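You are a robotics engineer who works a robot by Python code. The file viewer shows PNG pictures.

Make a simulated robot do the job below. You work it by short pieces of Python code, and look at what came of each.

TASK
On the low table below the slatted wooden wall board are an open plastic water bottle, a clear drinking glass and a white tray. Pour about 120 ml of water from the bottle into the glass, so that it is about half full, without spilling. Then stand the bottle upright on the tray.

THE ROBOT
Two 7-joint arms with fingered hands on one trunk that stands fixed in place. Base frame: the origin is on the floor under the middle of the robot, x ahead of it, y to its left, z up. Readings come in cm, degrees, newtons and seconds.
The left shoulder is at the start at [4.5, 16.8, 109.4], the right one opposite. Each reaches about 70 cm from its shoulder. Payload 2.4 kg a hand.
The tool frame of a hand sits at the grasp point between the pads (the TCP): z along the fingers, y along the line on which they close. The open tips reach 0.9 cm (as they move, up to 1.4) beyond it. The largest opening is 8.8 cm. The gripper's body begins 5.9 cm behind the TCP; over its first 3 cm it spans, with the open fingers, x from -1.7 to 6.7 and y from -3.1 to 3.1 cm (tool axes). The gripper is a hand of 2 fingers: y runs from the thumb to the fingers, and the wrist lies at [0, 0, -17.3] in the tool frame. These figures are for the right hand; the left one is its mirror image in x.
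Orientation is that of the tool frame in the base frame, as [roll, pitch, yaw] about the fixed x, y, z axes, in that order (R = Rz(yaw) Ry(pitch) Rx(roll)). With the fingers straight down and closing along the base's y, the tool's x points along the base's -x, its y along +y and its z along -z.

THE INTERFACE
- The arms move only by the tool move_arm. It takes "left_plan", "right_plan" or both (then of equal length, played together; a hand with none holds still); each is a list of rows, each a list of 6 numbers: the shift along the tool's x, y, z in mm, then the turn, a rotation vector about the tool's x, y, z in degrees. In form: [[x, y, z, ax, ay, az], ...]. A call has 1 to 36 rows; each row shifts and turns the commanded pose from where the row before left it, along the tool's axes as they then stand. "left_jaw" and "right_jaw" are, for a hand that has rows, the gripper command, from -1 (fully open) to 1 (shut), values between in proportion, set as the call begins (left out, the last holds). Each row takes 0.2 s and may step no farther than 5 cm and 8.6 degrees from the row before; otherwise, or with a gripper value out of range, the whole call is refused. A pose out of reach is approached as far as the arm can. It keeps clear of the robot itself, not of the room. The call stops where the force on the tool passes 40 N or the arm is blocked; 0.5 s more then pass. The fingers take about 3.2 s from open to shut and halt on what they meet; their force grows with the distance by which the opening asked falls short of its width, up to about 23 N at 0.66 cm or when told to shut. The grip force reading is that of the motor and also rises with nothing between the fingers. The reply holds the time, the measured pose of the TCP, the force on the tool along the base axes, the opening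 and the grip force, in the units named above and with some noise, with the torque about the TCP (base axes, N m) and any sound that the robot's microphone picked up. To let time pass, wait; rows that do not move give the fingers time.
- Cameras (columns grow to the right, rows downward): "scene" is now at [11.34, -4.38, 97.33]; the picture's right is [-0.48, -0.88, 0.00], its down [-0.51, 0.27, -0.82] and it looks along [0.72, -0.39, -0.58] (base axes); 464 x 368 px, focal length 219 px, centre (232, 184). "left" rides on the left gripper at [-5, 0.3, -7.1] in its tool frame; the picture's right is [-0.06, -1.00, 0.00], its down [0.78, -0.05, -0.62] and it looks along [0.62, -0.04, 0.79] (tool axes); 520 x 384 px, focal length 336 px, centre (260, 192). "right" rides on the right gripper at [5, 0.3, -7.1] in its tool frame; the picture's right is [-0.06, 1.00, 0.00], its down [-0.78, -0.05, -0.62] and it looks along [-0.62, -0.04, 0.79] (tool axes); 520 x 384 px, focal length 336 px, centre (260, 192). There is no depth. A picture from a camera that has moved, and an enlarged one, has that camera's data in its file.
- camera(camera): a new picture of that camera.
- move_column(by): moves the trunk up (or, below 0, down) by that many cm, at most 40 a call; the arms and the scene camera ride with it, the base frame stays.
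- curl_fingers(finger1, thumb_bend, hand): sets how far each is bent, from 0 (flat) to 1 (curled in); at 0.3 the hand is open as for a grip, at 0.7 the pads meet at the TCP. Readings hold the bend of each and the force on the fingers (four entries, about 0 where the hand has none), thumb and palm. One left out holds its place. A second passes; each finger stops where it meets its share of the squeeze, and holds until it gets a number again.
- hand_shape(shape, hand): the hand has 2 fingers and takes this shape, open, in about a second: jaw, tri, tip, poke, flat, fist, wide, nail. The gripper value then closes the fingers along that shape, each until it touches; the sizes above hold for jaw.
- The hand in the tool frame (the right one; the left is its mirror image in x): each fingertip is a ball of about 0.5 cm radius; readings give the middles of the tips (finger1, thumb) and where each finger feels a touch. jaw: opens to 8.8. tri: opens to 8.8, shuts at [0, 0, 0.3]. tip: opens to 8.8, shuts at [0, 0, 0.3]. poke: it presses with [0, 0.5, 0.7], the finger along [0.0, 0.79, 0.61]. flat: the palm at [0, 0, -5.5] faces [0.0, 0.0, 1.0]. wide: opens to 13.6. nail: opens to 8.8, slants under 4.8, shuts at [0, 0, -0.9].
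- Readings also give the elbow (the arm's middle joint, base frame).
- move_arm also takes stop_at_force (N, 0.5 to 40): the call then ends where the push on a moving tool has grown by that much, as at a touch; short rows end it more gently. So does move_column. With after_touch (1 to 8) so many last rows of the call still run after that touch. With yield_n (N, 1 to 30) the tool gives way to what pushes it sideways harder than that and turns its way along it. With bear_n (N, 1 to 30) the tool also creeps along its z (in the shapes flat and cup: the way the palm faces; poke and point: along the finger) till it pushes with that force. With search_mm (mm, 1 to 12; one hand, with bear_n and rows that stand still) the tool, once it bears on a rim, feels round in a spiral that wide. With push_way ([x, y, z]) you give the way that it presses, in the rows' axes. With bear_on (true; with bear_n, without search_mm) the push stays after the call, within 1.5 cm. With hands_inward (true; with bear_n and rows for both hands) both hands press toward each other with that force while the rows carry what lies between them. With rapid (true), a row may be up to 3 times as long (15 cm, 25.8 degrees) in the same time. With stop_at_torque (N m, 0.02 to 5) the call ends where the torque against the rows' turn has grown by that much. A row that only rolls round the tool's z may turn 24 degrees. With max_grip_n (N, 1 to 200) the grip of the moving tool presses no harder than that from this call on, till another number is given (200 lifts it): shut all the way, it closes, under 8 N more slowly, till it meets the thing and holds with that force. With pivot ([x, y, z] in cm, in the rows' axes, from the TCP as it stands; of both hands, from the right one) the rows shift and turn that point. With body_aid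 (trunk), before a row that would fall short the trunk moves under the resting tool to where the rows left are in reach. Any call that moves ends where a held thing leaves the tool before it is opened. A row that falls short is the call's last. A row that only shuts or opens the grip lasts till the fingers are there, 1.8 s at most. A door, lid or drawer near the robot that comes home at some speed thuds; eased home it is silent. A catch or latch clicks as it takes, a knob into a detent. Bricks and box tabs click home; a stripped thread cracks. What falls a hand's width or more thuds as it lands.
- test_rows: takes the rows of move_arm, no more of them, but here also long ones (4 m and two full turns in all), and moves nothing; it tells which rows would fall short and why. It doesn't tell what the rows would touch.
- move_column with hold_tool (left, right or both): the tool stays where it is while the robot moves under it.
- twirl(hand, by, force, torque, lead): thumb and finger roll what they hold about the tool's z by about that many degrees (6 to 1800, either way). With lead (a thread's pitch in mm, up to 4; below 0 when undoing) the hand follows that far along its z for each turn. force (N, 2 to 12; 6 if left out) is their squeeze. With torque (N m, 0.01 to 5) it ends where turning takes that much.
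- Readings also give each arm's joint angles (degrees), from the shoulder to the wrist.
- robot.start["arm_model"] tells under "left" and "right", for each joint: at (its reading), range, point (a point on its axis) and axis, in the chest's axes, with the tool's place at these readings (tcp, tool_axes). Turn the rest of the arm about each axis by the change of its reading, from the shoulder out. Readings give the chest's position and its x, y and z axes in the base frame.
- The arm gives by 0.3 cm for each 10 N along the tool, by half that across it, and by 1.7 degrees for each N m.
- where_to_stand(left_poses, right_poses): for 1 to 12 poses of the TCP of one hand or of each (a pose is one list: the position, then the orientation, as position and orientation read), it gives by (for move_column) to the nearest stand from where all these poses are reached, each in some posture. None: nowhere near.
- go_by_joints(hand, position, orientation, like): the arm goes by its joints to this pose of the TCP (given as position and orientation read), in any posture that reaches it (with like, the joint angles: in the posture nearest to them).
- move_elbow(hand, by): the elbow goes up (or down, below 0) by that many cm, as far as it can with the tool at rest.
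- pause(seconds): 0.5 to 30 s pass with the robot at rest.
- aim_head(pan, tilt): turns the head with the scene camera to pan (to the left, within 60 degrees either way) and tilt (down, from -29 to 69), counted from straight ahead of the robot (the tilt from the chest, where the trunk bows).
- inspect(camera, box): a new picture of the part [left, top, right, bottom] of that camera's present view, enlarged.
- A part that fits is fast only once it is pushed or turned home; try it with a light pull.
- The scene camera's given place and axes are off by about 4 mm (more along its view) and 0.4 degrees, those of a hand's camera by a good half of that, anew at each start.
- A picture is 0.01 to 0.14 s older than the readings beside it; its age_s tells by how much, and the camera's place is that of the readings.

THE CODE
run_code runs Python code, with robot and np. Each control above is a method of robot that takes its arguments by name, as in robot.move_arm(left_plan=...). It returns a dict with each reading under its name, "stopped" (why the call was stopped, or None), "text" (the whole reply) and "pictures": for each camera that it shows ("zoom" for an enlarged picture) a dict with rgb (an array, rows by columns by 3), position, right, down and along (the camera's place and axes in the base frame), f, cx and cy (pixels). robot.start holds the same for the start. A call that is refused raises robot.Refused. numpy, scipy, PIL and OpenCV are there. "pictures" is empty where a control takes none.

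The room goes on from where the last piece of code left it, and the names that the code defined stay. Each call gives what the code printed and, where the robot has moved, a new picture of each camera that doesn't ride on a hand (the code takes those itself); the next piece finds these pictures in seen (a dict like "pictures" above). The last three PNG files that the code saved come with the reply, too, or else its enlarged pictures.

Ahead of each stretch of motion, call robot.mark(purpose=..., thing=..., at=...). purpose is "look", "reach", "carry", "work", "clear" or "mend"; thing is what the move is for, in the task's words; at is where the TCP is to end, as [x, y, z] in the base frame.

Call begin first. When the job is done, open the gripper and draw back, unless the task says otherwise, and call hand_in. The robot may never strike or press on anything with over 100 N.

Request:
begin()

```text
The code runs in /workdir/runs/start0.
time_s: 0.0
left_position: [35.71, -1.94, 92.45]
left_orientation: [179.9, -0.1, -179.9]
left_force: [-0.6, 0.1, -0.2]
left_wrist_torque: [-0.02, 0.01, 0.01]
left_opening: 8.77
left_grip_force: 0.1
left_shape: jaw
left_bend: [0.3, 0.3]
left_finger forces: [0.0, 0.1, 0.0, 0.1, 0.0, 0.0]
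left_fingertips: [[0.01, 4.85, 0.35], [0.06, -5.09, 0.31]]
left_joint angles: [83.1, 17.3, -74.6, 105.1, -99.1, 104.1, -5.0]
left_elbow: [30.77, 22.49, 104.44]
right_position: [20.42, -29.41, 83.52]
right_orientation: [179.9, -0.2, -179.9]
right_force: [0.1, 0.6, -0.9]
right_wrist_torque: [-0.04, 0.01, 0.0]
right_opening: 8.81
right_grip_force: 0.0
right_shape: jaw
right_bend: [0.3, 0.3]
right_finger forces: [0.0, 0.1, 0.0, 0.0, 0.0, 0.0]
right_fingertips: [[0.05, 4.97, 0.47], [-0.02, -4.93, 0.32]]
right_joint angles: [1.1, 113.0, -35.2, 143.2, 70.7, -48.1, -35.9]
right_elbow: [7.4, -42.46, 118.05]
trunk travel left (down, up): [-32.4, 52.5]
chest position: [2.82, -0.21, 109.42]
chest axes: [[0.9947, 0.0001, -0.1031], [0.0, 1.0, 0.0013], [0.1031, -0.0013, 0.9947]]
head pan, tilt: [-28.5, 35.0]
at 0 s; pictures: scene
```

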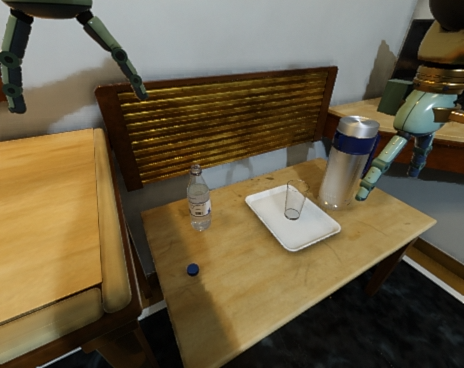

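```python
import numpy as np, json
from PIL import Image
print({k:v for k,v in robot.start.items() if k not in ('pictures','text')})
P={}
def save(p,n,s=1):
    im=Image.fromarray(np.asarray(p['rgb']).astype(np.uint8))
    if s!=1: im=im.resize((im.width*s,im.height*s),Image.LANCZOS)
    im.save(n)
def cam(c):
    r=robot.camera(camera=c); return r['pictures'][c]
def info(p): return {k:(np.round(v,3).tolist() if not isinstance(v,str) else v) for k,v in p.items() if k!='rgb'}
for c in ['scene','left','right']:
    P[c+'0']=cam(c); save(P[c+'0'],c+'0.png',2); print(c,info(P[c+'0']))
```

```text
{'stopped': None, 'time_s': 0.0, 'left_position': [35.71, -1.94, 92.45], 'left_orientation': [179.9, -0.1, -179.9], 'left_force': [-0.6, 0.1, -0.2], 'left_wrist_torque': [-0.02, 0.01, 0.01], 'left_opening': 8.77, 'left_grip_force': 0.1, 'left_shape': 'jaw', 'left_bend': [0.3, 0.3], 'left_finger forces': [0.0, 0.1, 0.0, 0.1, 0.0, 0.0], 'left_fingertips': [[0.01, 4.85, 0.35], [0.06, -5.09, 0.31]], 'left_joint angles': [83.1, 17.3, -74.6, 105.1, -99.1, 104.1, -5.0], 'left_elbow': [30.77, 22.49, 104.44], 'right_position': [20.42, -29.41, 83.52], 'right_orientation': [179.9, -0.2, -179.9], 'right_force': [0.1, 0.6, -0.9], 'right_wrist_torque': [-0.04, 0.01, 0.0], 'right_opening': 8.81, 'right_grip_force': 0.0, 'right_shape': 'jaw', 'right_bend': [0.3, 0.3], 'right_finger forces': [0.0, 0.1, 0.0, 0.0, 0.0, 0.0], 'right_fingertips': [[0.05, 4.97, 0.47], [-0.02, -4.93, 0.32]], 'right_joint angles': [1.1, 113.0, -35.2, 143.2, 70.7, -48.1, -35.9], 'right_elbow': [7.4, -42.46, 118.05], 'trunk travel left (down, up)': [-32.4, 52.5], 'chest position': [2.82, -0.21, 109.42], 'chest axes': [[0.9947, 0.0001, -0.1031], [0.0, 1.0, 0.0013], [0.1031, -0.0013, 0.9947]], 'head pan, tilt': [-28.5, 35.0],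 'arm_model': {'left': {'at': [83.07, 17.28, -74.64, 105.07, -99.1, 104.05, -4.97], 'range': [[-66.0, 170.0], [-23.0, 147.0], [-147.0, 147.0], [2.0, 144.0], [-164.0, 164.0], [-115.0, 115.0], [-172.0, 172.0]], 'point': [[1.67, 10.52, 0.0], [1.67, 16.93, -0.01], [9.36, 19.34, -0.92], [28.18, 22.42, -2.42], [31.38, 14.84, -0.54], [32.37, -1.56, 3.73], [32.94, -1.57, -1.74]], 'axis': [[-0.0001, -1.0, 0.0013], [0.1177, 0.0013, 0.9931], [-0.9483, -0.2967, 0.1127], [-0.0354, -0.2542, -0.9665], [-0.058, 0.966, -0.252], [0.9907, 0.0867, 0.1045], [-0.1051, 0.0017, 0.9945]], 'slides': [False, False, False, False, False, False, False], 'tcp': [34.18, -1.59, -13.48], 'tool_axes': [[-0.9945, 0.0, -0.1051], [0.0001, 1.0, -0.0017], [0.1051, -0.0017, -0.9945]]}, 'right': {'at': [1.06, 112.96, -35.18, 143.23, 70.74, -48.07, -35.87], 'range': [[-66.0, 170.0], [-23.0, 147.0], [-147.0, 147.0], [2.0, 144.0], [-164.0, 164.0], [-115.0, 115.0], [-172.0, 172.0]], 'point': [[1.67, -10.23, 0.03], [1.66, -16.64, 0.04], [1.6, -24.1, 3.21], [3.71, -42.14, 9.21], [9.54, -39.34, 3.77], [18.07, -29.12, -6.75], [18.64, -29.13, -12.22]], 'axis': [[-0.0001, -1.0, 0.0013], [-0.9998, 0.0001, -0.0216], [-0.0085, -0.9202, 0.3913], [0.5598, 0.3198, 0.7644], [0.5028, 0.6022, -0.6201], [0.8064, -0.5851, 0.0858], [0.1045, -0.0017, -0.9945]], 'slides': [False, False, False, False, False, False, False], 'tcp': [19.88, -29.15, -23.97], 'tool_axes': [[-0.9945, -0.0011, -0.1045], [-0.0009, 1.0, -0.0018], [0.1045, -0.0017, -0.9945]]}}}
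scene {'position': [11.34, -4.38, 97.33], 'right': [-0.477, -0.879, 0.0], 'down': [-0.506, 0.274, -0.818], 'along': [0.718, -0.39, -0.576], 'f': 219.3, 'cx': 232.0, 'cy': 184.0, 'age_s': 0.057}
left {'position': [40.94, -1.45, 99.56], 'right': [0.062, -0.998, -0.001], 'down': [-0.784, -0.05, 0.619], 'along': [-0.618, -0.037, -0.786], 'f': 336.1, 'cx': 260.0, 'cy': 192.0, 'age_s': 0.03}
right {'position': [15.36, -29.1, 90.55], 'right': [0.06, 0.998, 0.001], 'down': [0.785, -0.048, 0.617], 'along': [0.616, -0.036, -0.787], 'f': 336.1, 'cx': 260.0, 'cy': 192.0, 'age_s': 0.035}
at 0 s; pictures: scene0.png, left0.png, right0.png
```

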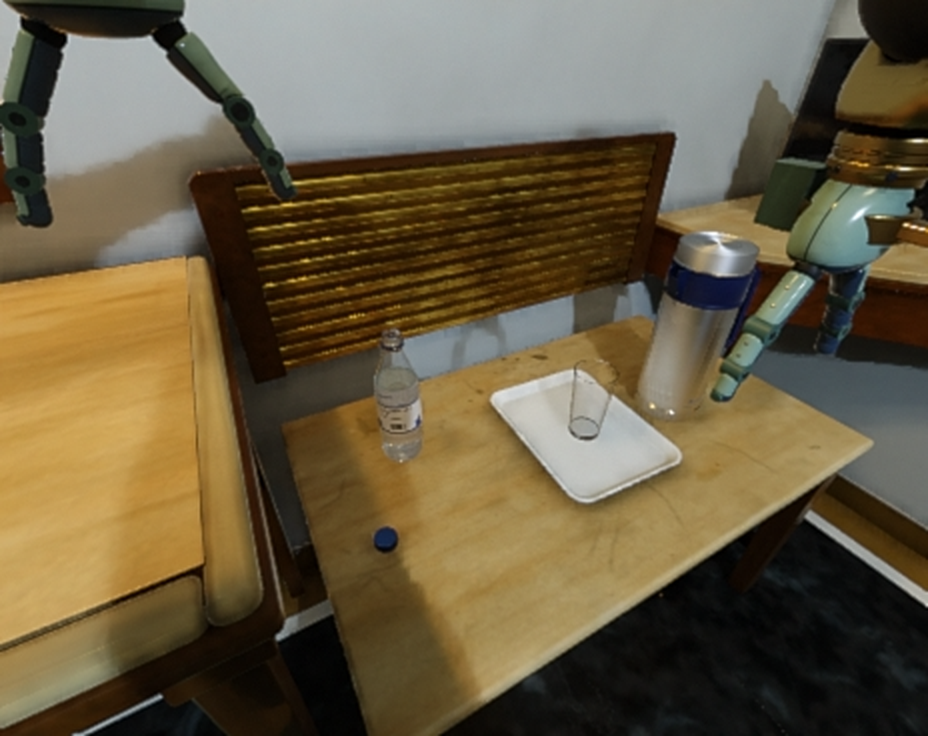

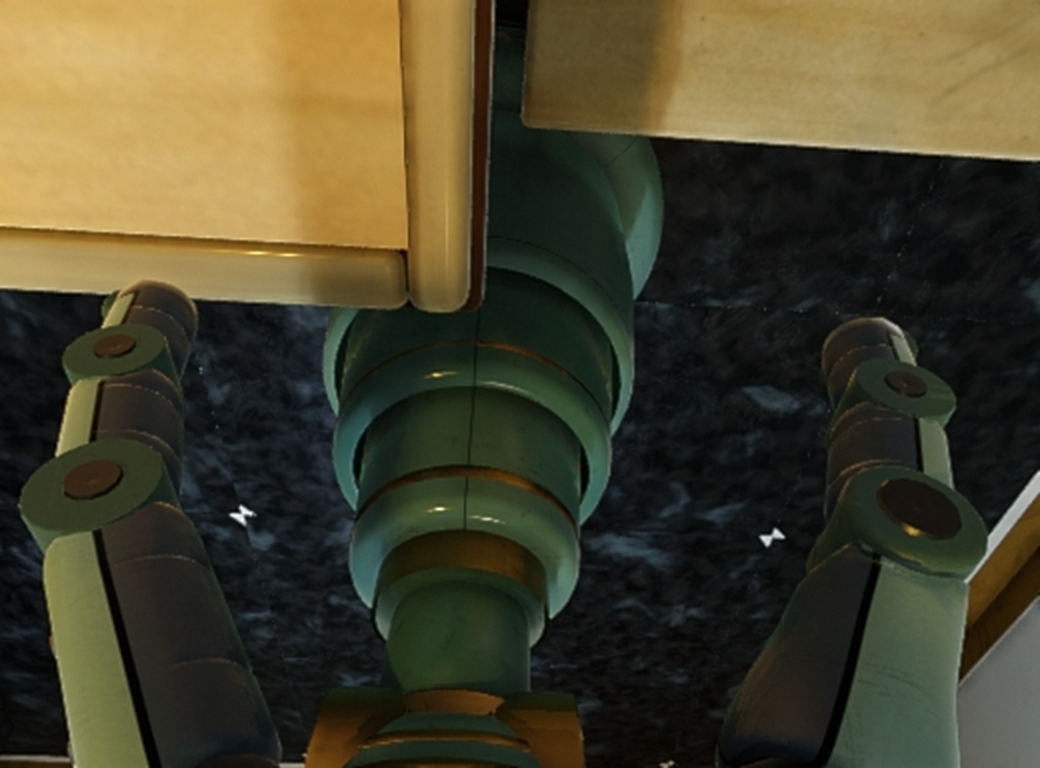

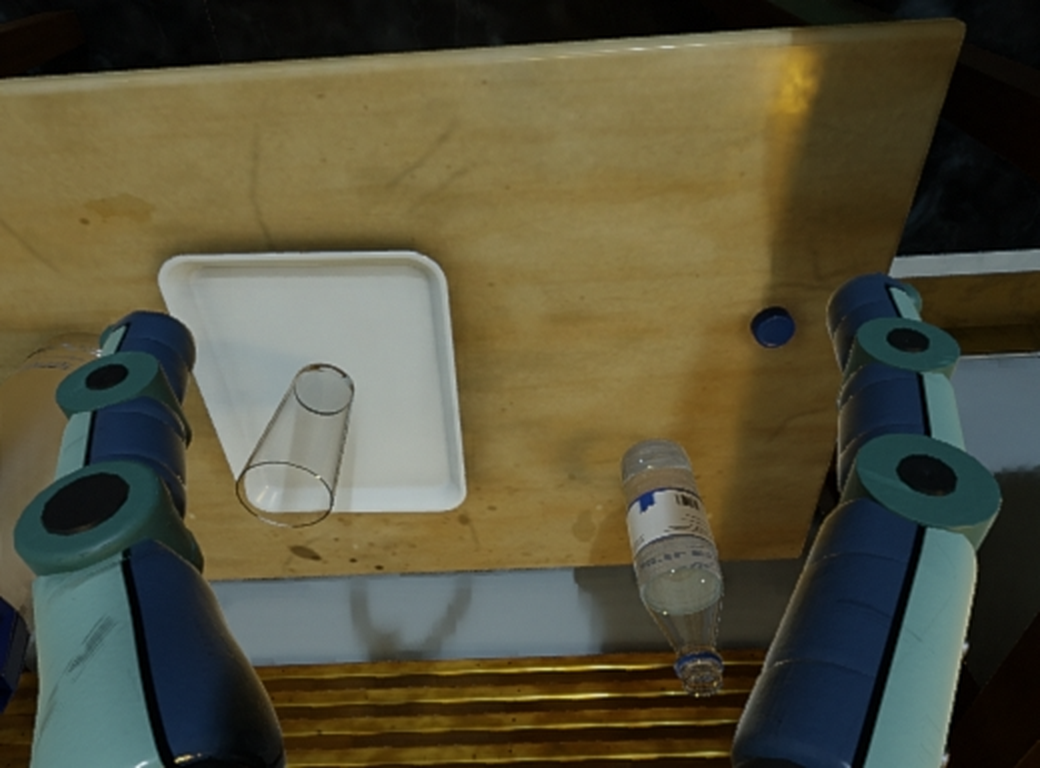

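```python
def zoom(c,box,n):
    r=robot.inspect(camera=c,box=box); p=r['pictures']['zoom']; P[n]=p; save(p,n+'.png'); print(n,p['rgb'].shape,info(p)); return p
zoom('scene',[165,155,245,240],'sb');zoom('scene',[240,165,345,260],'sg');zoom('right',[290,210,390,360],'rb')
```

```text
sb (368, 464, 3) {'position': [11.34, -4.38, 97.33], 'right': [-0.477, -0.879, 0.0], 'down': [-0.506, 0.274, -0.818], 'along': [0.718, -0.39, -0.576], 'f': 949.4, 'cx': 348.9, 'cy': 125.6, 'age_s': 0.057}
sg (368, 464, 3) {'position': [11.34, -4.38, 97.33], 'right': [-0.477, -0.879, 0.0], 'down': [-0.506, 0.274, -0.818], 'along': [0.718, -0.39, -0.576], 'f': 849.5, 'cx': -2.4, 'cy': 73.6, 'age_s': 0.057}
rb (384, 520, 3) {'position': [15.36, -29.1, 90.55], 'right': [0.06, 0.998, 0.001], 'down': [0.785, -0.048, 0.617], 'along': [0.616, -0.036, -0.787], 'f': 860.4, 'cx': 55.2, 'cy': -46.1, 'age_s': 0.035}
at 0 s; pictures: sb.png, sg.png, rb.png
```

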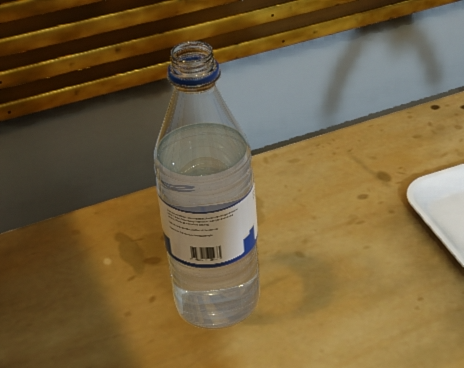

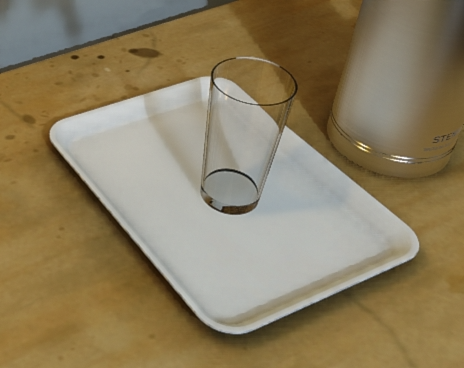

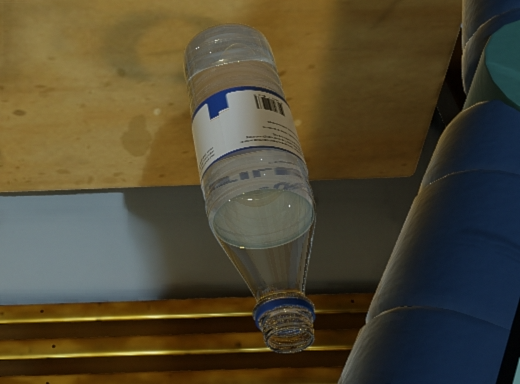

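```python
def zoom(c,box,n,s=2):
    r=robot.inspect(camera=c,box=box); p=r['pictures']['zoom']; P[n]=p; save(p,n+'.png',s); return p
zoom('right',[100,170,200,270],'rg');zoom('scene',[265,172,325,226],'sg2');zoom('right',[70,115,250,265],'rt')
```

```text
at 0 s; pictures: rg.png, sg2.png, rt.png
```

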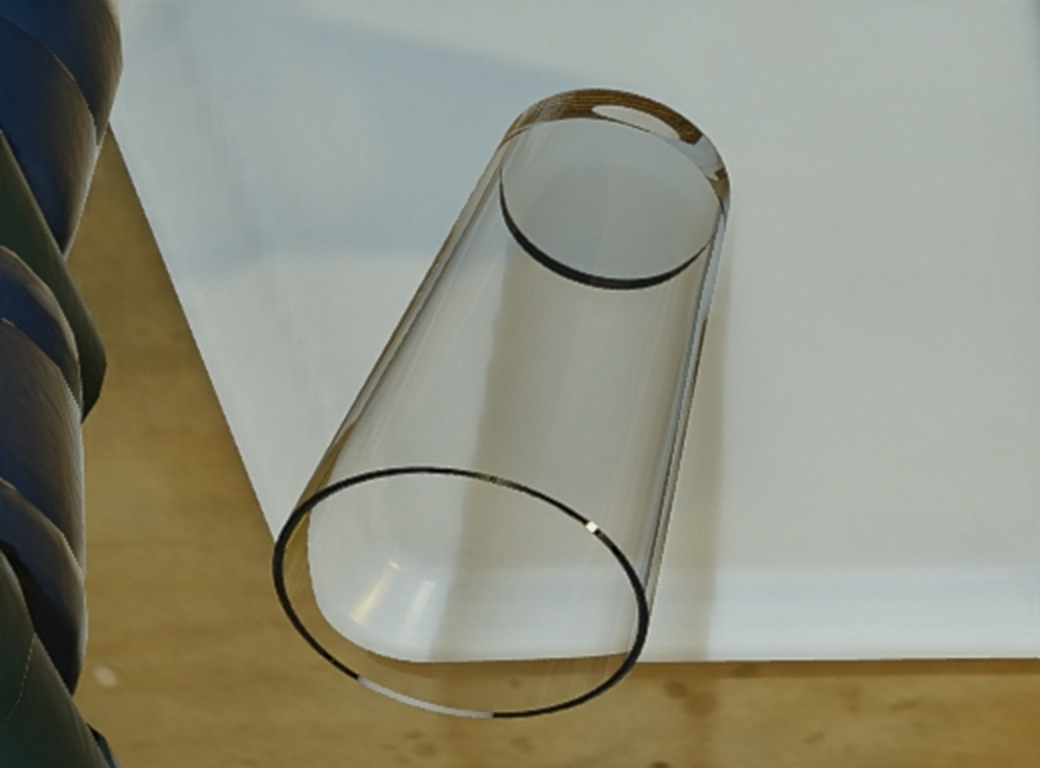

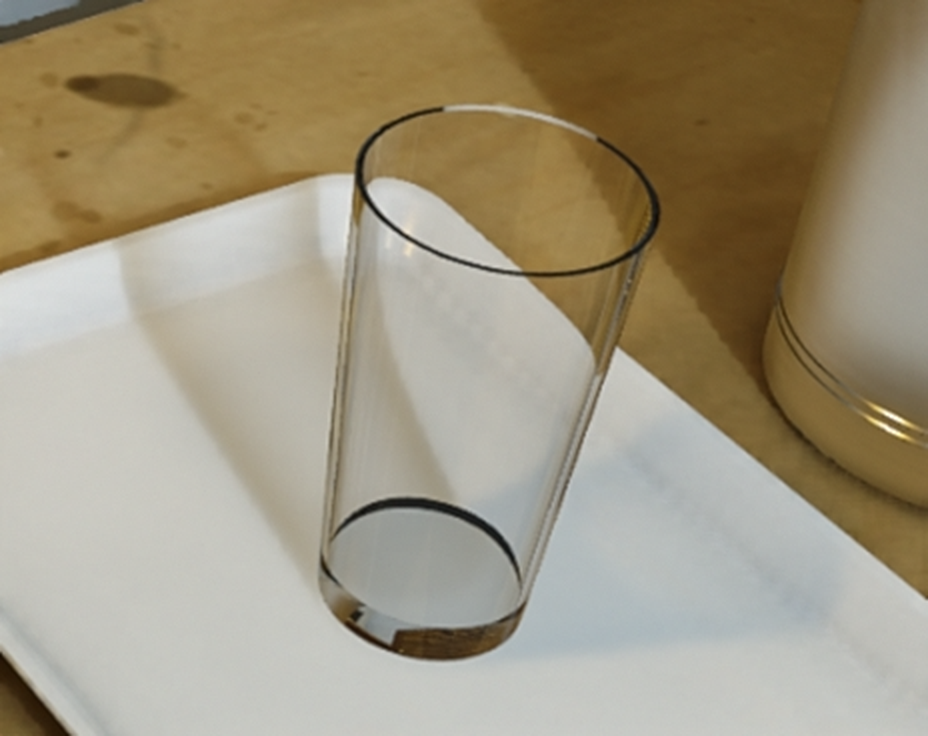

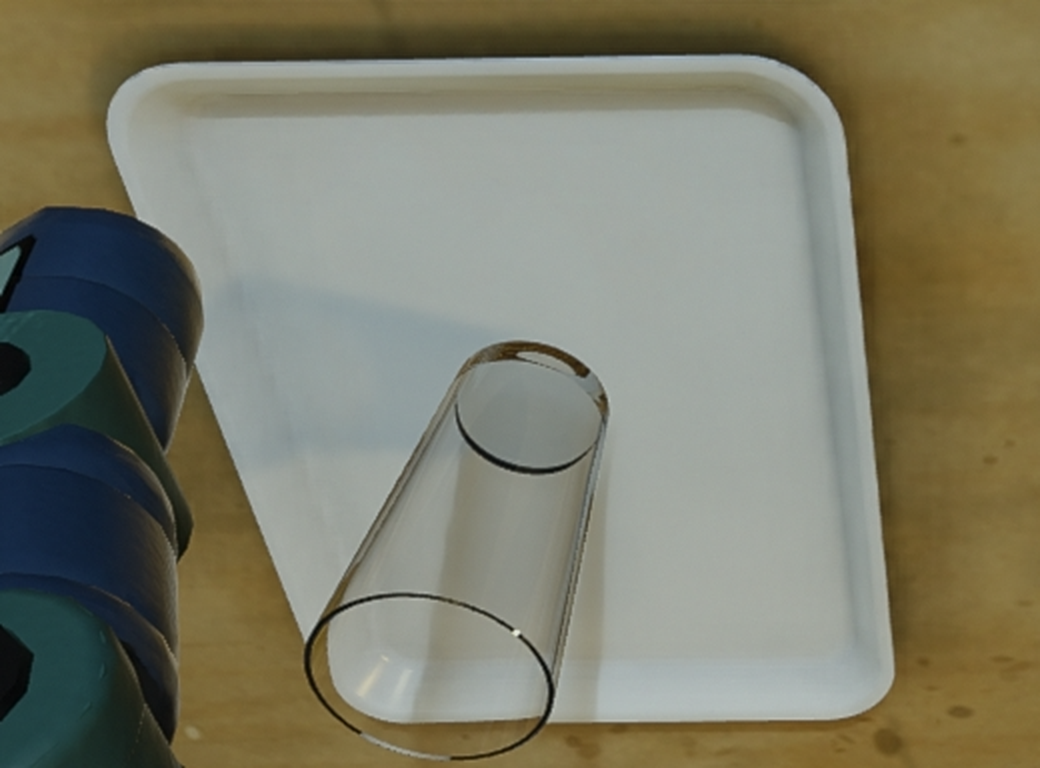

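```python
save(P['sb'],'sb.png',2);save(P['rb'],'rb.png',2);save(P['sg'],'sg.png',2)
```

```text
at 0 s; pictures: sb.png, rb.png, sg.png
```

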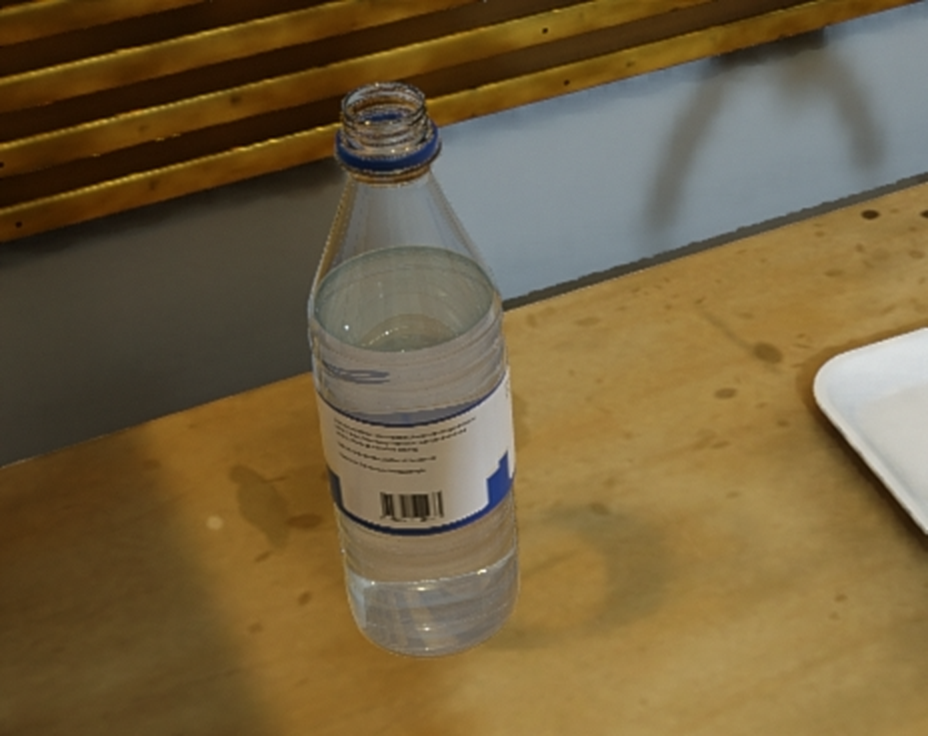

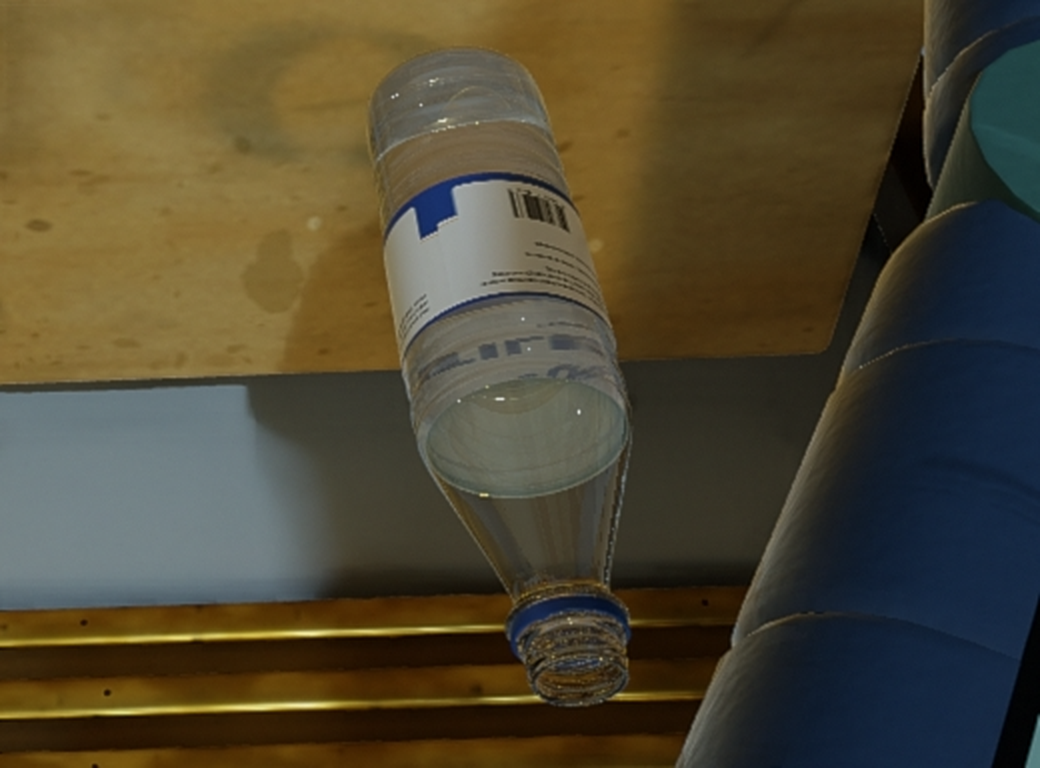

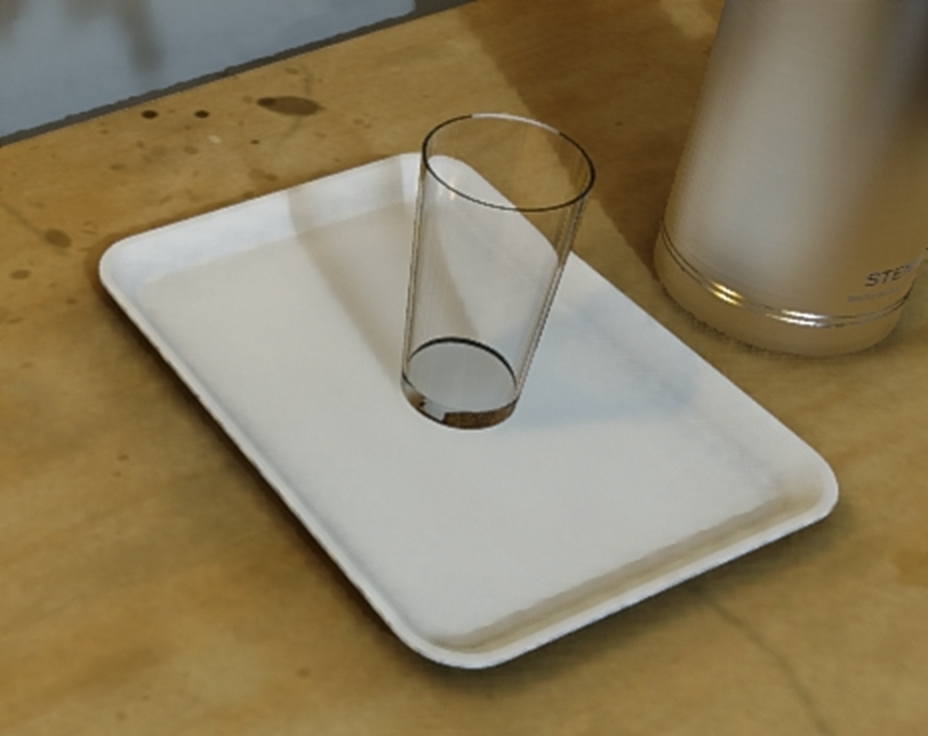

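```python
def ray(p,u,v,s=2):
    u=u/s;v=v/s
    d=np.array(p['along'])+np.array(p['right'])*(u-p['cx'])/p['f']+np.array(p['down'])*(v-p['cy'])/p['f']
    return np.array(p['position'],float),d/np.linalg.norm(d)
def tri(*rs):
    A=np.zeros((3,3));b=np.zeros(3)
    for o,d in rs:
        M=np.eye(3)-np.outer(d,d);A+=M;b+=M@o
    x=np.linalg.solve(A,b)
    return x.round(2),[round(np.linalg.norm(np.cross(x-o,d)),2) for o,d in rs]
def onz(r,z):
    o,d=r; return (o+d*(z-o[2])/d[2]).round(2)
def proj(p,X,s=2):
    X=np.atleast_2d(X)-np.array(p['position']); z=X@np.array(p['along'])
    return np.c_[(X@np.array(p['right']))/z*p['f']+p['cx'],(X@np.array(p['down']))/z*p['f']+p['cy']]*s
print('mouth',tri(ray(P['sb'],383,103),ray(P['rb'],579,679)))
print('water',tri(ray(P['sb'],405,299),ray(P['rb'],526,437)))
print('rim',tri(ray(P['sg2'],508,190),ray(P['rg'],461,592)))
print('gbot in',tri(ray(P['sg2'],425,566),ray(P['rg'],611,201)))
print('stain',tri(ray(P['sg2'],124,90),ray(P['right0'],305,553)))
print('stain2',tri(ray(P['sg'],57,237),ray(P['rt'],888,741)))
print('cap',tri(ray(P['scene0'],386,537),ray(P['right0'],774,329)))
print('corner far left',tri(ray(P['scene0'],282,425),ray(P['right0'],802,556)))
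print('corner near left',tri(ray(P['left0'],522,126),ray(P['right0'],965,20)))
print('spot',tri(ray(P['sb'],214,523),ray(P['rb'],597,245)))
```

```text
mouth (array([ 59.18, -19.57,  67.96]), [np.float64(0.09), np.float64(0.09)])
water (array([ 59.1 , -19.56,  60.71]), [np.float64(0.06), np.float64(0.06)])
rim (array([ 48.65, -47.16,  59.1 ]), [np.float64(0.05), np.float64(0.05)])
gbot in (array([ 48.54, -46.96,  48.15]), [np.float64(0.05), np.float64(0.05)])
stain (array([ 70.7 , -54.67,  46.5 ]), [np.float64(0.04), np.float64(0.04)])
stain2 (array([ 66.37, -37.65,  46.74]), [np.float64(0.06), np.float64(0.06)])
cap (array([ 44.86, -11.47,  47.91]), [np.float64(0.18), np.float64(0.18)])
corner far left (array([73.36, -3.62, 47.44]), [np.float64(0.12), np.float64(0.12)])
corner near left (array([24.44, -2.74, 45.54]), [np.float64(0.27), np.float64(0.27)])
spot (array([ 66.97, -13.58,  47.02]), [np.float64(0.07), np.float64(0.07)])
at 0 s; pictures: none, as the robot has not moved
```

```python
ZT=46.6
for n,pts,z in [('rt',[(150,65),(760,55),(845,140),(893,680),(840,720),(400,722),(108,120)],48.2),('sg',[(100,265),(130,237),(410,153),(838,490),(820,520),(500,665),(420,650)],48.2),
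   ('rt',[(200,118),(780,112),(800,140),(860,650),(650,658)],47),
   ('scene0',[(282,425),(640,316),(873,443),(366,735),(440,735)],ZT),('sg',[(655,270),(700,325),(810,358),(890,335)],ZT)]:
    print(n,[onz(ray(P[n],*q),z)[:2].tolist() for q in pts])
def circfit(n,pts,z):
    X=np.array([onz(ray(P[n],*q),z)[:2] for q in pts]);A=np.c_[2*X,np.ones(len(X))];s=np.linalg.lstsq(A,(X**2).sum(1),rcond=None)[0]
    r=np.sqrt(s[2]+s[:2]@s[:2]);return s[:2].round(2),round(r,2),(np.linalg.norm(X-s[:2],axis=1)-r).round(2)
print('rim',circfit('sg2',[(355,170),(445,104),(600,137),(661,212),(550,277),(420,250)],59.1))
print('rim',circfit('rg',[(273,570),(420,466),(592,521),(650,615),(510,718),(358,682)],59.1))
print('inner bottom',circfit('rg',[(500,185),(590,118),(722,215),(630,289),(540,262)],48.1))
print('water',circfit('sb',[(315,308),(410,247),(496,293),(400,351),(340,340),(470,330)],60.7))
print('water',circfit('rb',[(426,445),(540,378),(625,425),(510,497)],60.7))
print('mouth',circfit('sb',[(341,105),(385,82),(426,101),(383,124)],67.96))
zoom('scene',[310,100,410,220],'sf');zoom('scene',[180,158,215,200],'sm');zoom('right',[325,305,375,355],'rm')
```

```text
rt [[35.74, -54.29], [36.44, -37.69], [39.19, -35.72], [61.29, -36.8], [63.31, -38.98], [62.43, -55.14], [37.32, -56.08]]
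sg [[62.14, -37.42], [63.24, -39.73], [62.32, -55.65], [36.53, -55.51], [35.8, -53.61], [36.51, -38.19], [38.35, -36.14]]
rt [[38.04, -54.2], [38.85, -37.65], [39.78, -37.21], [60.93, -38.05], [60.88, -45.76]]
scene0 [[74.6, -3.62], [73.56, -86.54], [24.62, -86.84], [27.5, -2.94], [24.27, -8.91]]
sg [[51.04, -61.25], [47.22, -60.08], [43.33, -62.64], [42.67, -67.04]]
rim (array([ 48.84, -47.23]), np.float64(3.28), array([-0.04,  0.04, -0.03,  0.02, -0.02,  0.04]))
rim (array([ 48.72, -47.14]), np.float64(3.28), array([-0.01, -0.  ,  0.01, -0.  , -0.01,  0.02]))
inner bottom (array([ 48.66, -47.01]), np.float64(2.33), array([-0.03,  0.01,  0.  , -0.02,  0.04]))
water (array([ 59.29, -19.65]), np.float64(2.87), array([ 0.03, -0.04,  0.05, -0.04,  0.01, -0.02]))
water (array([ 59.14, -19.58]), np.float64(2.89), array([-0.02,  0.02, -0.02,  0.02]))
mouth (array([ 59.37, -19.65]), np.float64(1.26), array([ 0.01, -0.01,  0.02, -0.02]))
at 0 s; pictures: sf.png, sm.png, rm.png
```

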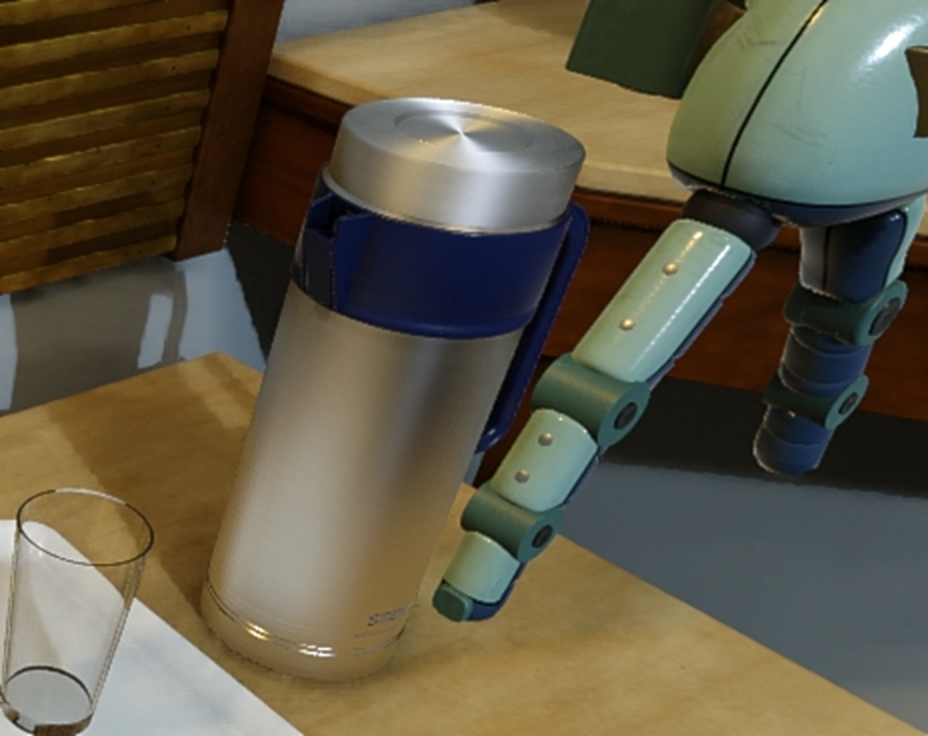

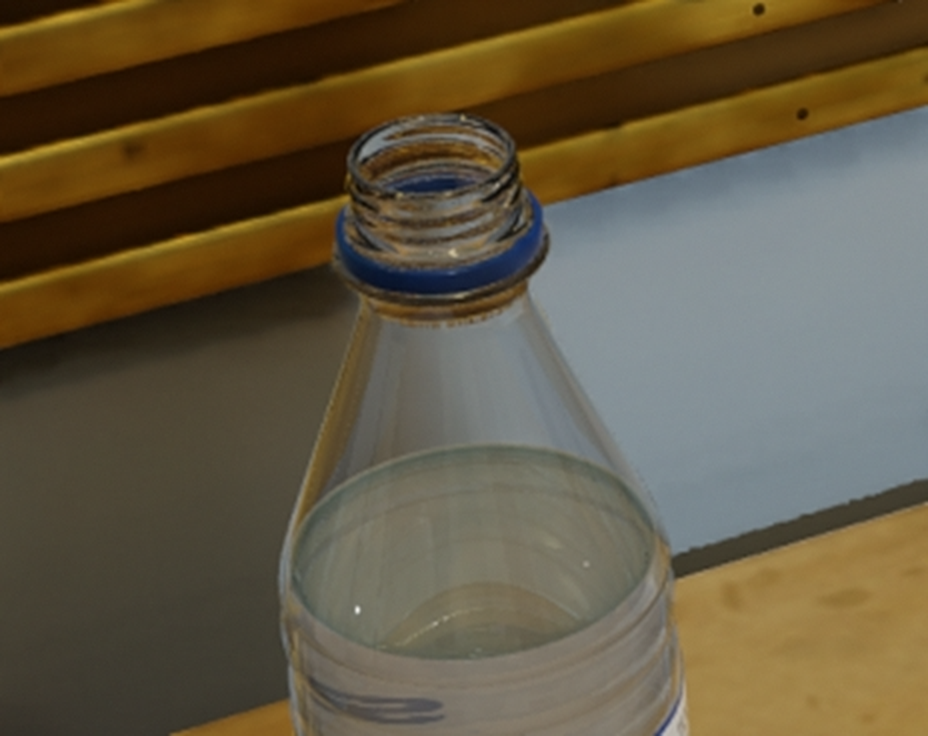

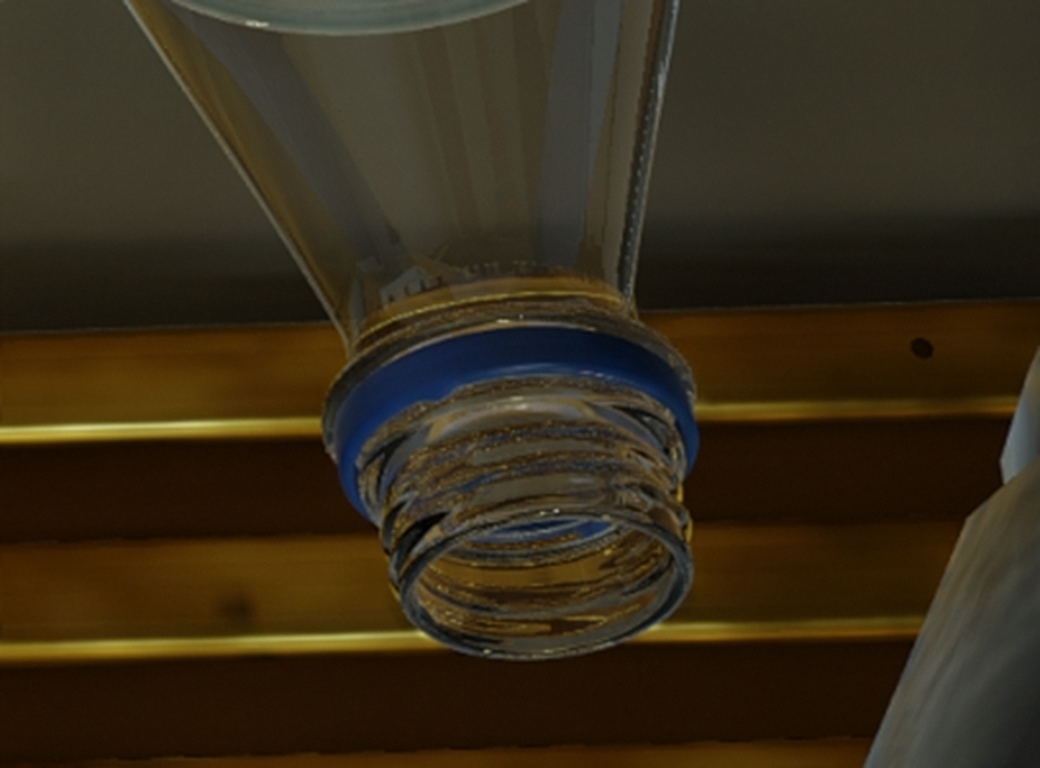

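```python
from PIL import ImageDraw
def overlay(p,curves,n,s=2):
    im=Image.fromarray(np.asarray(p['rgb']).astype(np.uint8)); im=im.resize((im.width*s,im.height*s),Image.LANCZOS);d=ImageDraw.Draw(im)
    for c in curves:
        uv=proj(p,c,s)
        for u,v in uv: d.ellipse([u-1,v-1,u+1,v+1],fill=(255,0,0))
    im.save(n)
th=np.linspace(0,2*np.pi,40)
def circ(c,r,z): return np.c_[c[0]+r*np.cos(th),c[1]+r*np.sin(th),np.full(40,z)]
def silh(n,pts,c):
    out=[]
    for q in pts:
        o,d=ray(P[n],*q); t=((np.array(c)-o[:2])@d[:2])/(d[:2]@d[:2]); X=o+t*d
        out.append((round(X[2]-ZT,2),round(float((d[0]*(X[1]-c[1])-d[1]*(X[0]-c[0]))/np.linalg.norm(d[:2])),2)))
    return out
B=np.array([59.15,-19.58])
print(np.array(silh('sm',[(346,165),(519,155),(362,305),(529,295),(320,425),(610,430),(282,550),(665,535),(279,600),(675,590),(291,700),(686,680)],B)).tolist())
print(np.array(silh('sb',[(318,400),(512,380),(333,500),(515,480),(344,580),(520,570),(355,625),(515,610)],B)).tolist())
print(np.array(silh('rb',[(369,115),(541,90),(385,245),(570,205),(400,350),(612,325),(413,420),(630,410)],B)).tolist())
prof=[(0,2.6),(1,3.05),(13.2,3.05),(14.1,2.88),(18.9,1.27),(21.35,1.26)]
for n in ['sb','rb']: overlay(P[n],[circ(B,r,ZT+h) for h,r in prof],'o_'+n+'.png')
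F=circfit('sg',[(660,288),(700,325),(810,358),(890,335)],ZT);print(F)
print(silh('sf',[(463,132)],F[0]))
overlay(P['sg2'],[circ((48.68,-47.12),r,z) for r,z in [(3.28,59.1),(2.33,48.1),(2.5,47.0)]],'o_g.png')
```

```text
[[21.48, 1.28], [21.37, -1.27], [19.02, 1.3], [18.89, -1.22], [16.95, 2.16], [16.29, -2.27], [14.73, 3.0], [14.2, -3.01], [13.78, 3.16], [13.08, -3.1], [11.76, 3.2], [11.22, -3.17]]
[[10.57, 3.2], [10.45, -3.24], [6.12, 3.19], [5.97, -3.09], [2.3, 3.22], [1.61, -3.03], [-0.02, 3.07], [-0.42, -2.74]]
[[0.21, -2.9], [0.65, 3.15], [6.2, -3.08], [5.94, 3.04], [10.42, -3.15], [10.84, 3.28], [12.97, -3.1], [13.83, 3.11]]
(array([ 47.96, -65.54]), np.float64(5.49), array([-0.02,  0.03, -0.02,  0.01]))
[(np.float64(29.33), -0.13)]
at 0 s; pictures: o_sb.png, o_rb.png, o_g.png
```

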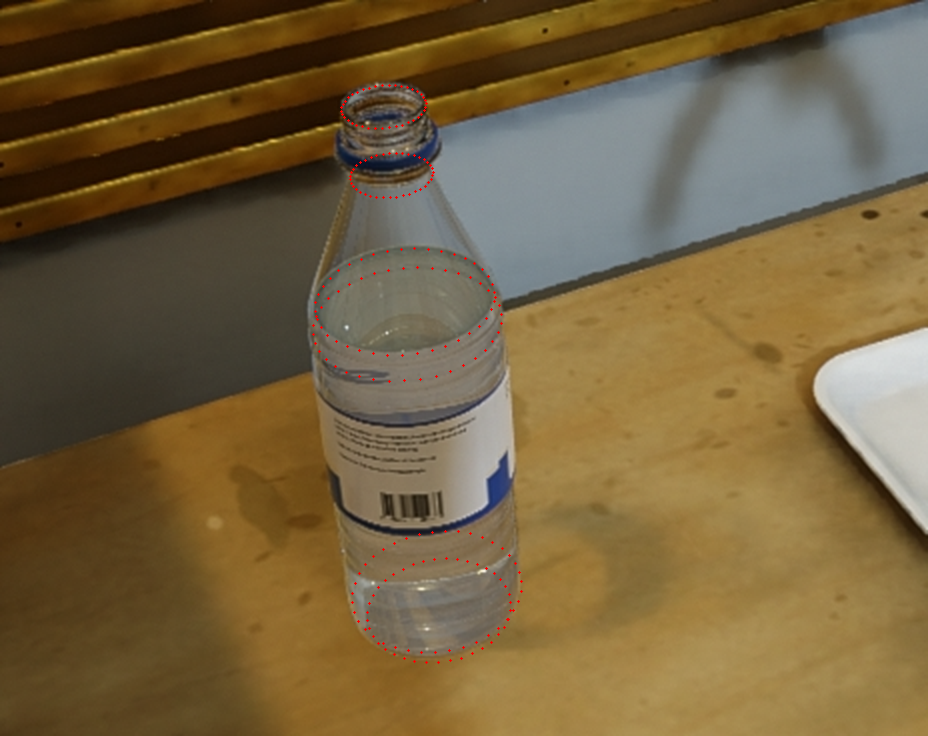

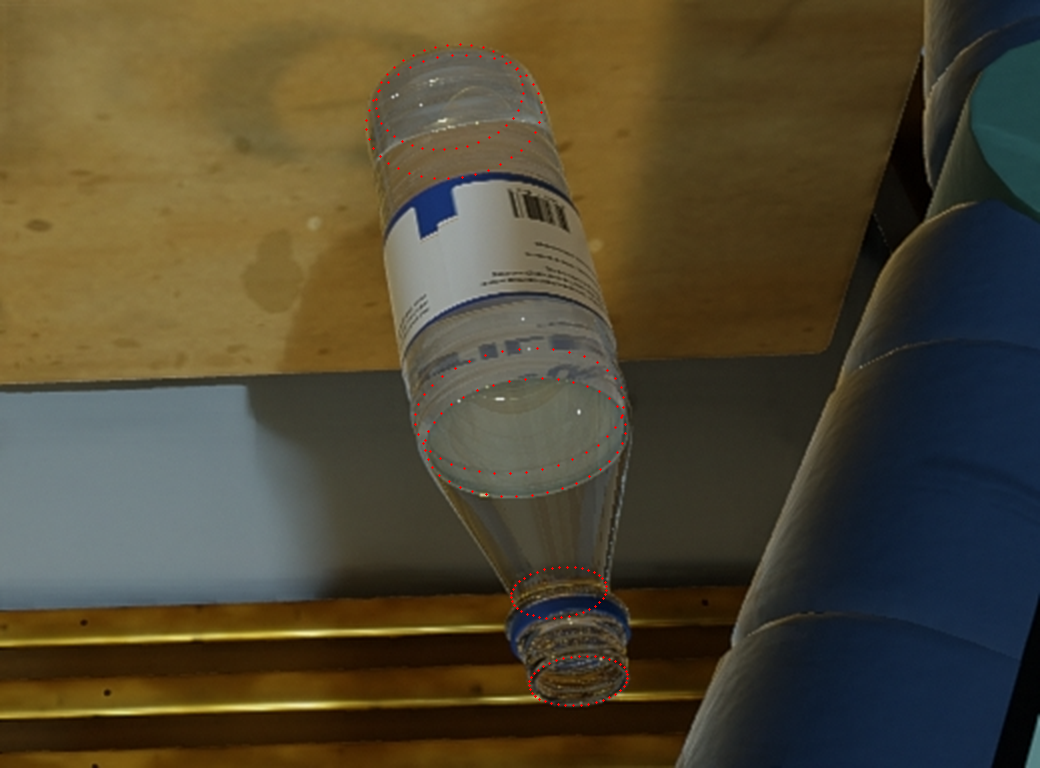

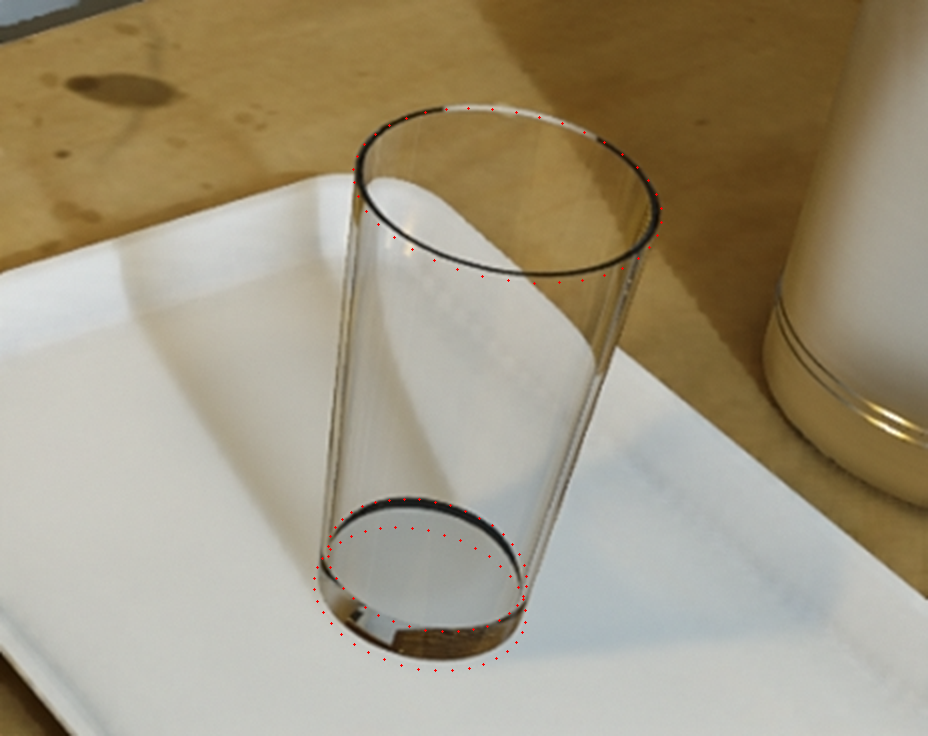

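```python
from scipy.spatial.transform import Rotation as Ro, Slerp
print('left table corner',tri(ray(P['scene0'],203,567),ray(P['left0'],407,249)))
print('left table rail end',tri(ray(P['scene0'],240,620),ray(P['left0'],440,308)))
def Rside(yaw,pitch):
    y,p=np.radians([yaw,pitch])
    z=np.array([np.cos(y)*np.cos(p),np.sin(y)*np.cos(p),-np.sin(p)])
    x=np.array([np.cos(y)*np.sin(p),np.sin(y)*np.sin(p),np.cos(p)])
    return np.c_[x,np.cross(z,x),z]
def eul(R): return Ro.from_matrix(R).as_euler('xyz',degrees=True).round(2).tolist()
def Rpour(yaw,pitch,t):
    a=np.array([np.cos(np.radians(yaw)),np.sin(np.radians(yaw)),0])
    return Ro.from_rotvec(a*np.radians(t)).as_matrix()@Rside(yaw,pitch)
G=np.array([48.68,-47.12])
for pitch in [5,15]:
  poses=[[59.15,-19.6,55]+eul(Rside(0,pitch)),[49,-19.6,57]+eul(Rside(0,pitch)),[48.7,-33,61]+eul(Rpour(0,pitch,70)),[48.7,-33,62]+eul(Rpour(0,pitch,90)),[57,-41.5,55]+eul(Rside(-20,pitch))]
  print(robot.where_to_stand(right_poses=poses)['text'])
# finger joints in tool frame from right camera
def tool(r,h='right'): return np.array(r[h+'_position'],float),Ro.from_euler('xyz',r[h+'_orientation'],degrees=True).as_matrix()
p0,R0=tool(robot.start)
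for q in [(85,503),(107,377),(927,474),(907,340)]:
    o,d=ray(P['right0'],*q);o=R0.T@(o-p0);d=R0.T@d
    print([ (o+d*(x-o[0])/d[0]).round(2).tolist() for x in (0.7,0.9)])
zoom('scene',[0,0,160,125],'lh')
```

```text
left table corner (array([28.8 ,  1.81, 75.96]), [np.float64(0.38), np.float64(0.38)])
left table rail end (array([25.64,  0.64, 75.06]), [np.float64(0.4), np.float64(0.4)])
by: -30.0
by: -30.0
[[0.7, -3.9, -2.89], [0.9, -3.71, -3.08]]
[[0.7, -4.65, -0.97], [0.9, -4.42, -1.24]]
[[0.7, 3.55, -2.97], [0.9, 3.41, -3.15]]
[[0.7, 4.25, -1.01], [0.9, 4.07, -1.29]]
at 0 s; pictures: scene, lh.png
```

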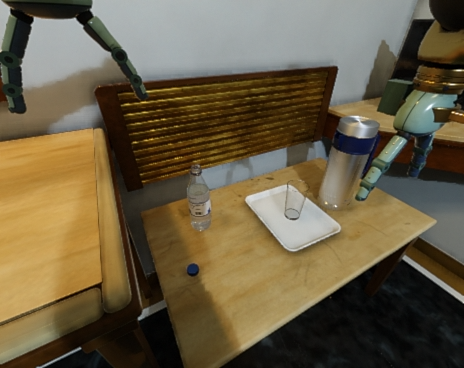

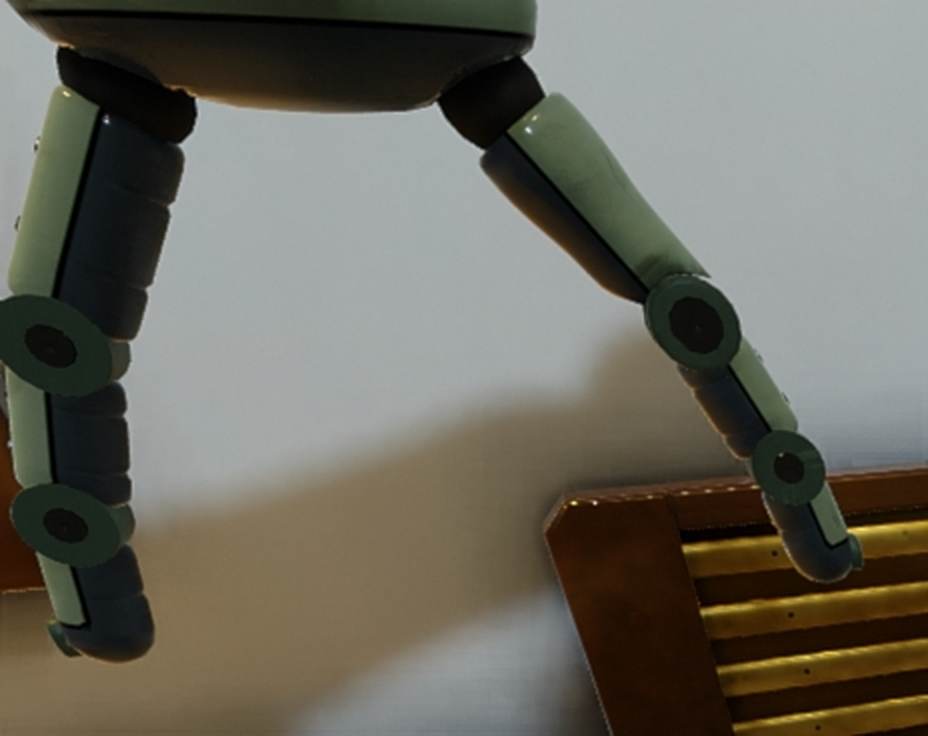

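```python
pl,Rl=tool(robot.start,'left')
for nm,q,x in [('f base',(125,95),0),('f j1',(50,345),.8),('f j2',(65,525),.7),('f tip',(110,625),0),('t base',(492,100),0),('t j1',(696,323),.8),('t j2',(788,467),.7),('t tip',(820,550),0),('palm',(320,112),0),('t inner prox',(483,165),0),('t inner',(630,298),0),('t inner mid',(730,455),0),('t inner dist',(790,560),0)]:
    o,d=ray(P['lh'],*q);o=Rl.T@(o-pl);d=Rl.T@d
    print(nm,(o+d*(x-o[0])/d[0]).round(2))
AM=robot.start['arm_model']
def fk(h,q,cp,ca):
    m=AM[h];R=np.eye(3);t=np.zeros(3);pts=[]
    for i in range(7):
        p=np.array(m['point'][i]);a=np.array(m['axis'][i]);a=a/np.linalg.norm(a)
        pts.append(R@p+t)
        Ri=Ro.from_rotvec(a*np.radians(q[i]-m['at'][i])).as_matrix()
        t=t+R@(p-Ri@p);R=R@Ri
    C=np.array(ca).T
    return C@(R@np.array(m['tcp'])+t)+cp,C@R@np.array(m['tool_axes']).T,np.array(pts)@C.T+cp
s=robot.start
for h in ['left','right']:
    a=fk(h,s[h+'_joint angles'],s['chest position'],s['chest axes']);print(a[0].round(1),a[2].round(1).tolist())
for pitch in [10,20]:
  for yaw in [-10,0,15]:
    print(pitch,yaw,robot.where_to_stand(right_poses=[[60,-19.6,55]+eul(Rside(yaw,pitch))])['text'])
```

```text
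f base [ 0.    1.37 -5.64]
f j1 [ 0.8   3.09 -3.11]
f j2 [ 0.7   3.89 -1.07]
f tip [0.   4.17 0.36]
t base [ 0.   -2.58 -5.67]
t j1 [ 0.8  -4.34 -3.06]
t j2 [ 0.7  -5.16 -1.03]
t tip [ 0.   -5.45  0.4 ]
palm [ 0.   -0.58 -5.51]
t inner prox [ 0.   -2.23 -4.95]
t inner [ 0.   -3.59 -3.35]
t inner mid [ 0.   -4.42 -1.16]
t inner dist [ 0.   -4.94  0.51]
[35.4 -1.8 92.5] [[4.5, 10.3, 109.3], [4.5, 16.7, 109.3], [12.0, 19.1, 107.6], [30.6, 22.2, 104.2], [34.0, 14.6, 105.7], [35.4, -1.8, 109.8], [35.4, -1.8, 104.3]]
[ 20.1 -29.4  83.5] [[4.5, -10.4, 109.3], [4.5, -16.8, 109.3], [4.7, -24.3, 112.4], [7.5, -42.4, 118.2], [12.7, -39.6, 112.2], [20.1, -29.3, 100.8], [20.1, -29.3, 95.3]]
10 -10 by: -30.0
10 0 by: -30.0
10 15 by: -30.0
20 -10 by: -30.0
20 0 by: -30.0
20 15 by: -30.0
at 0 s; pictures: scene
```

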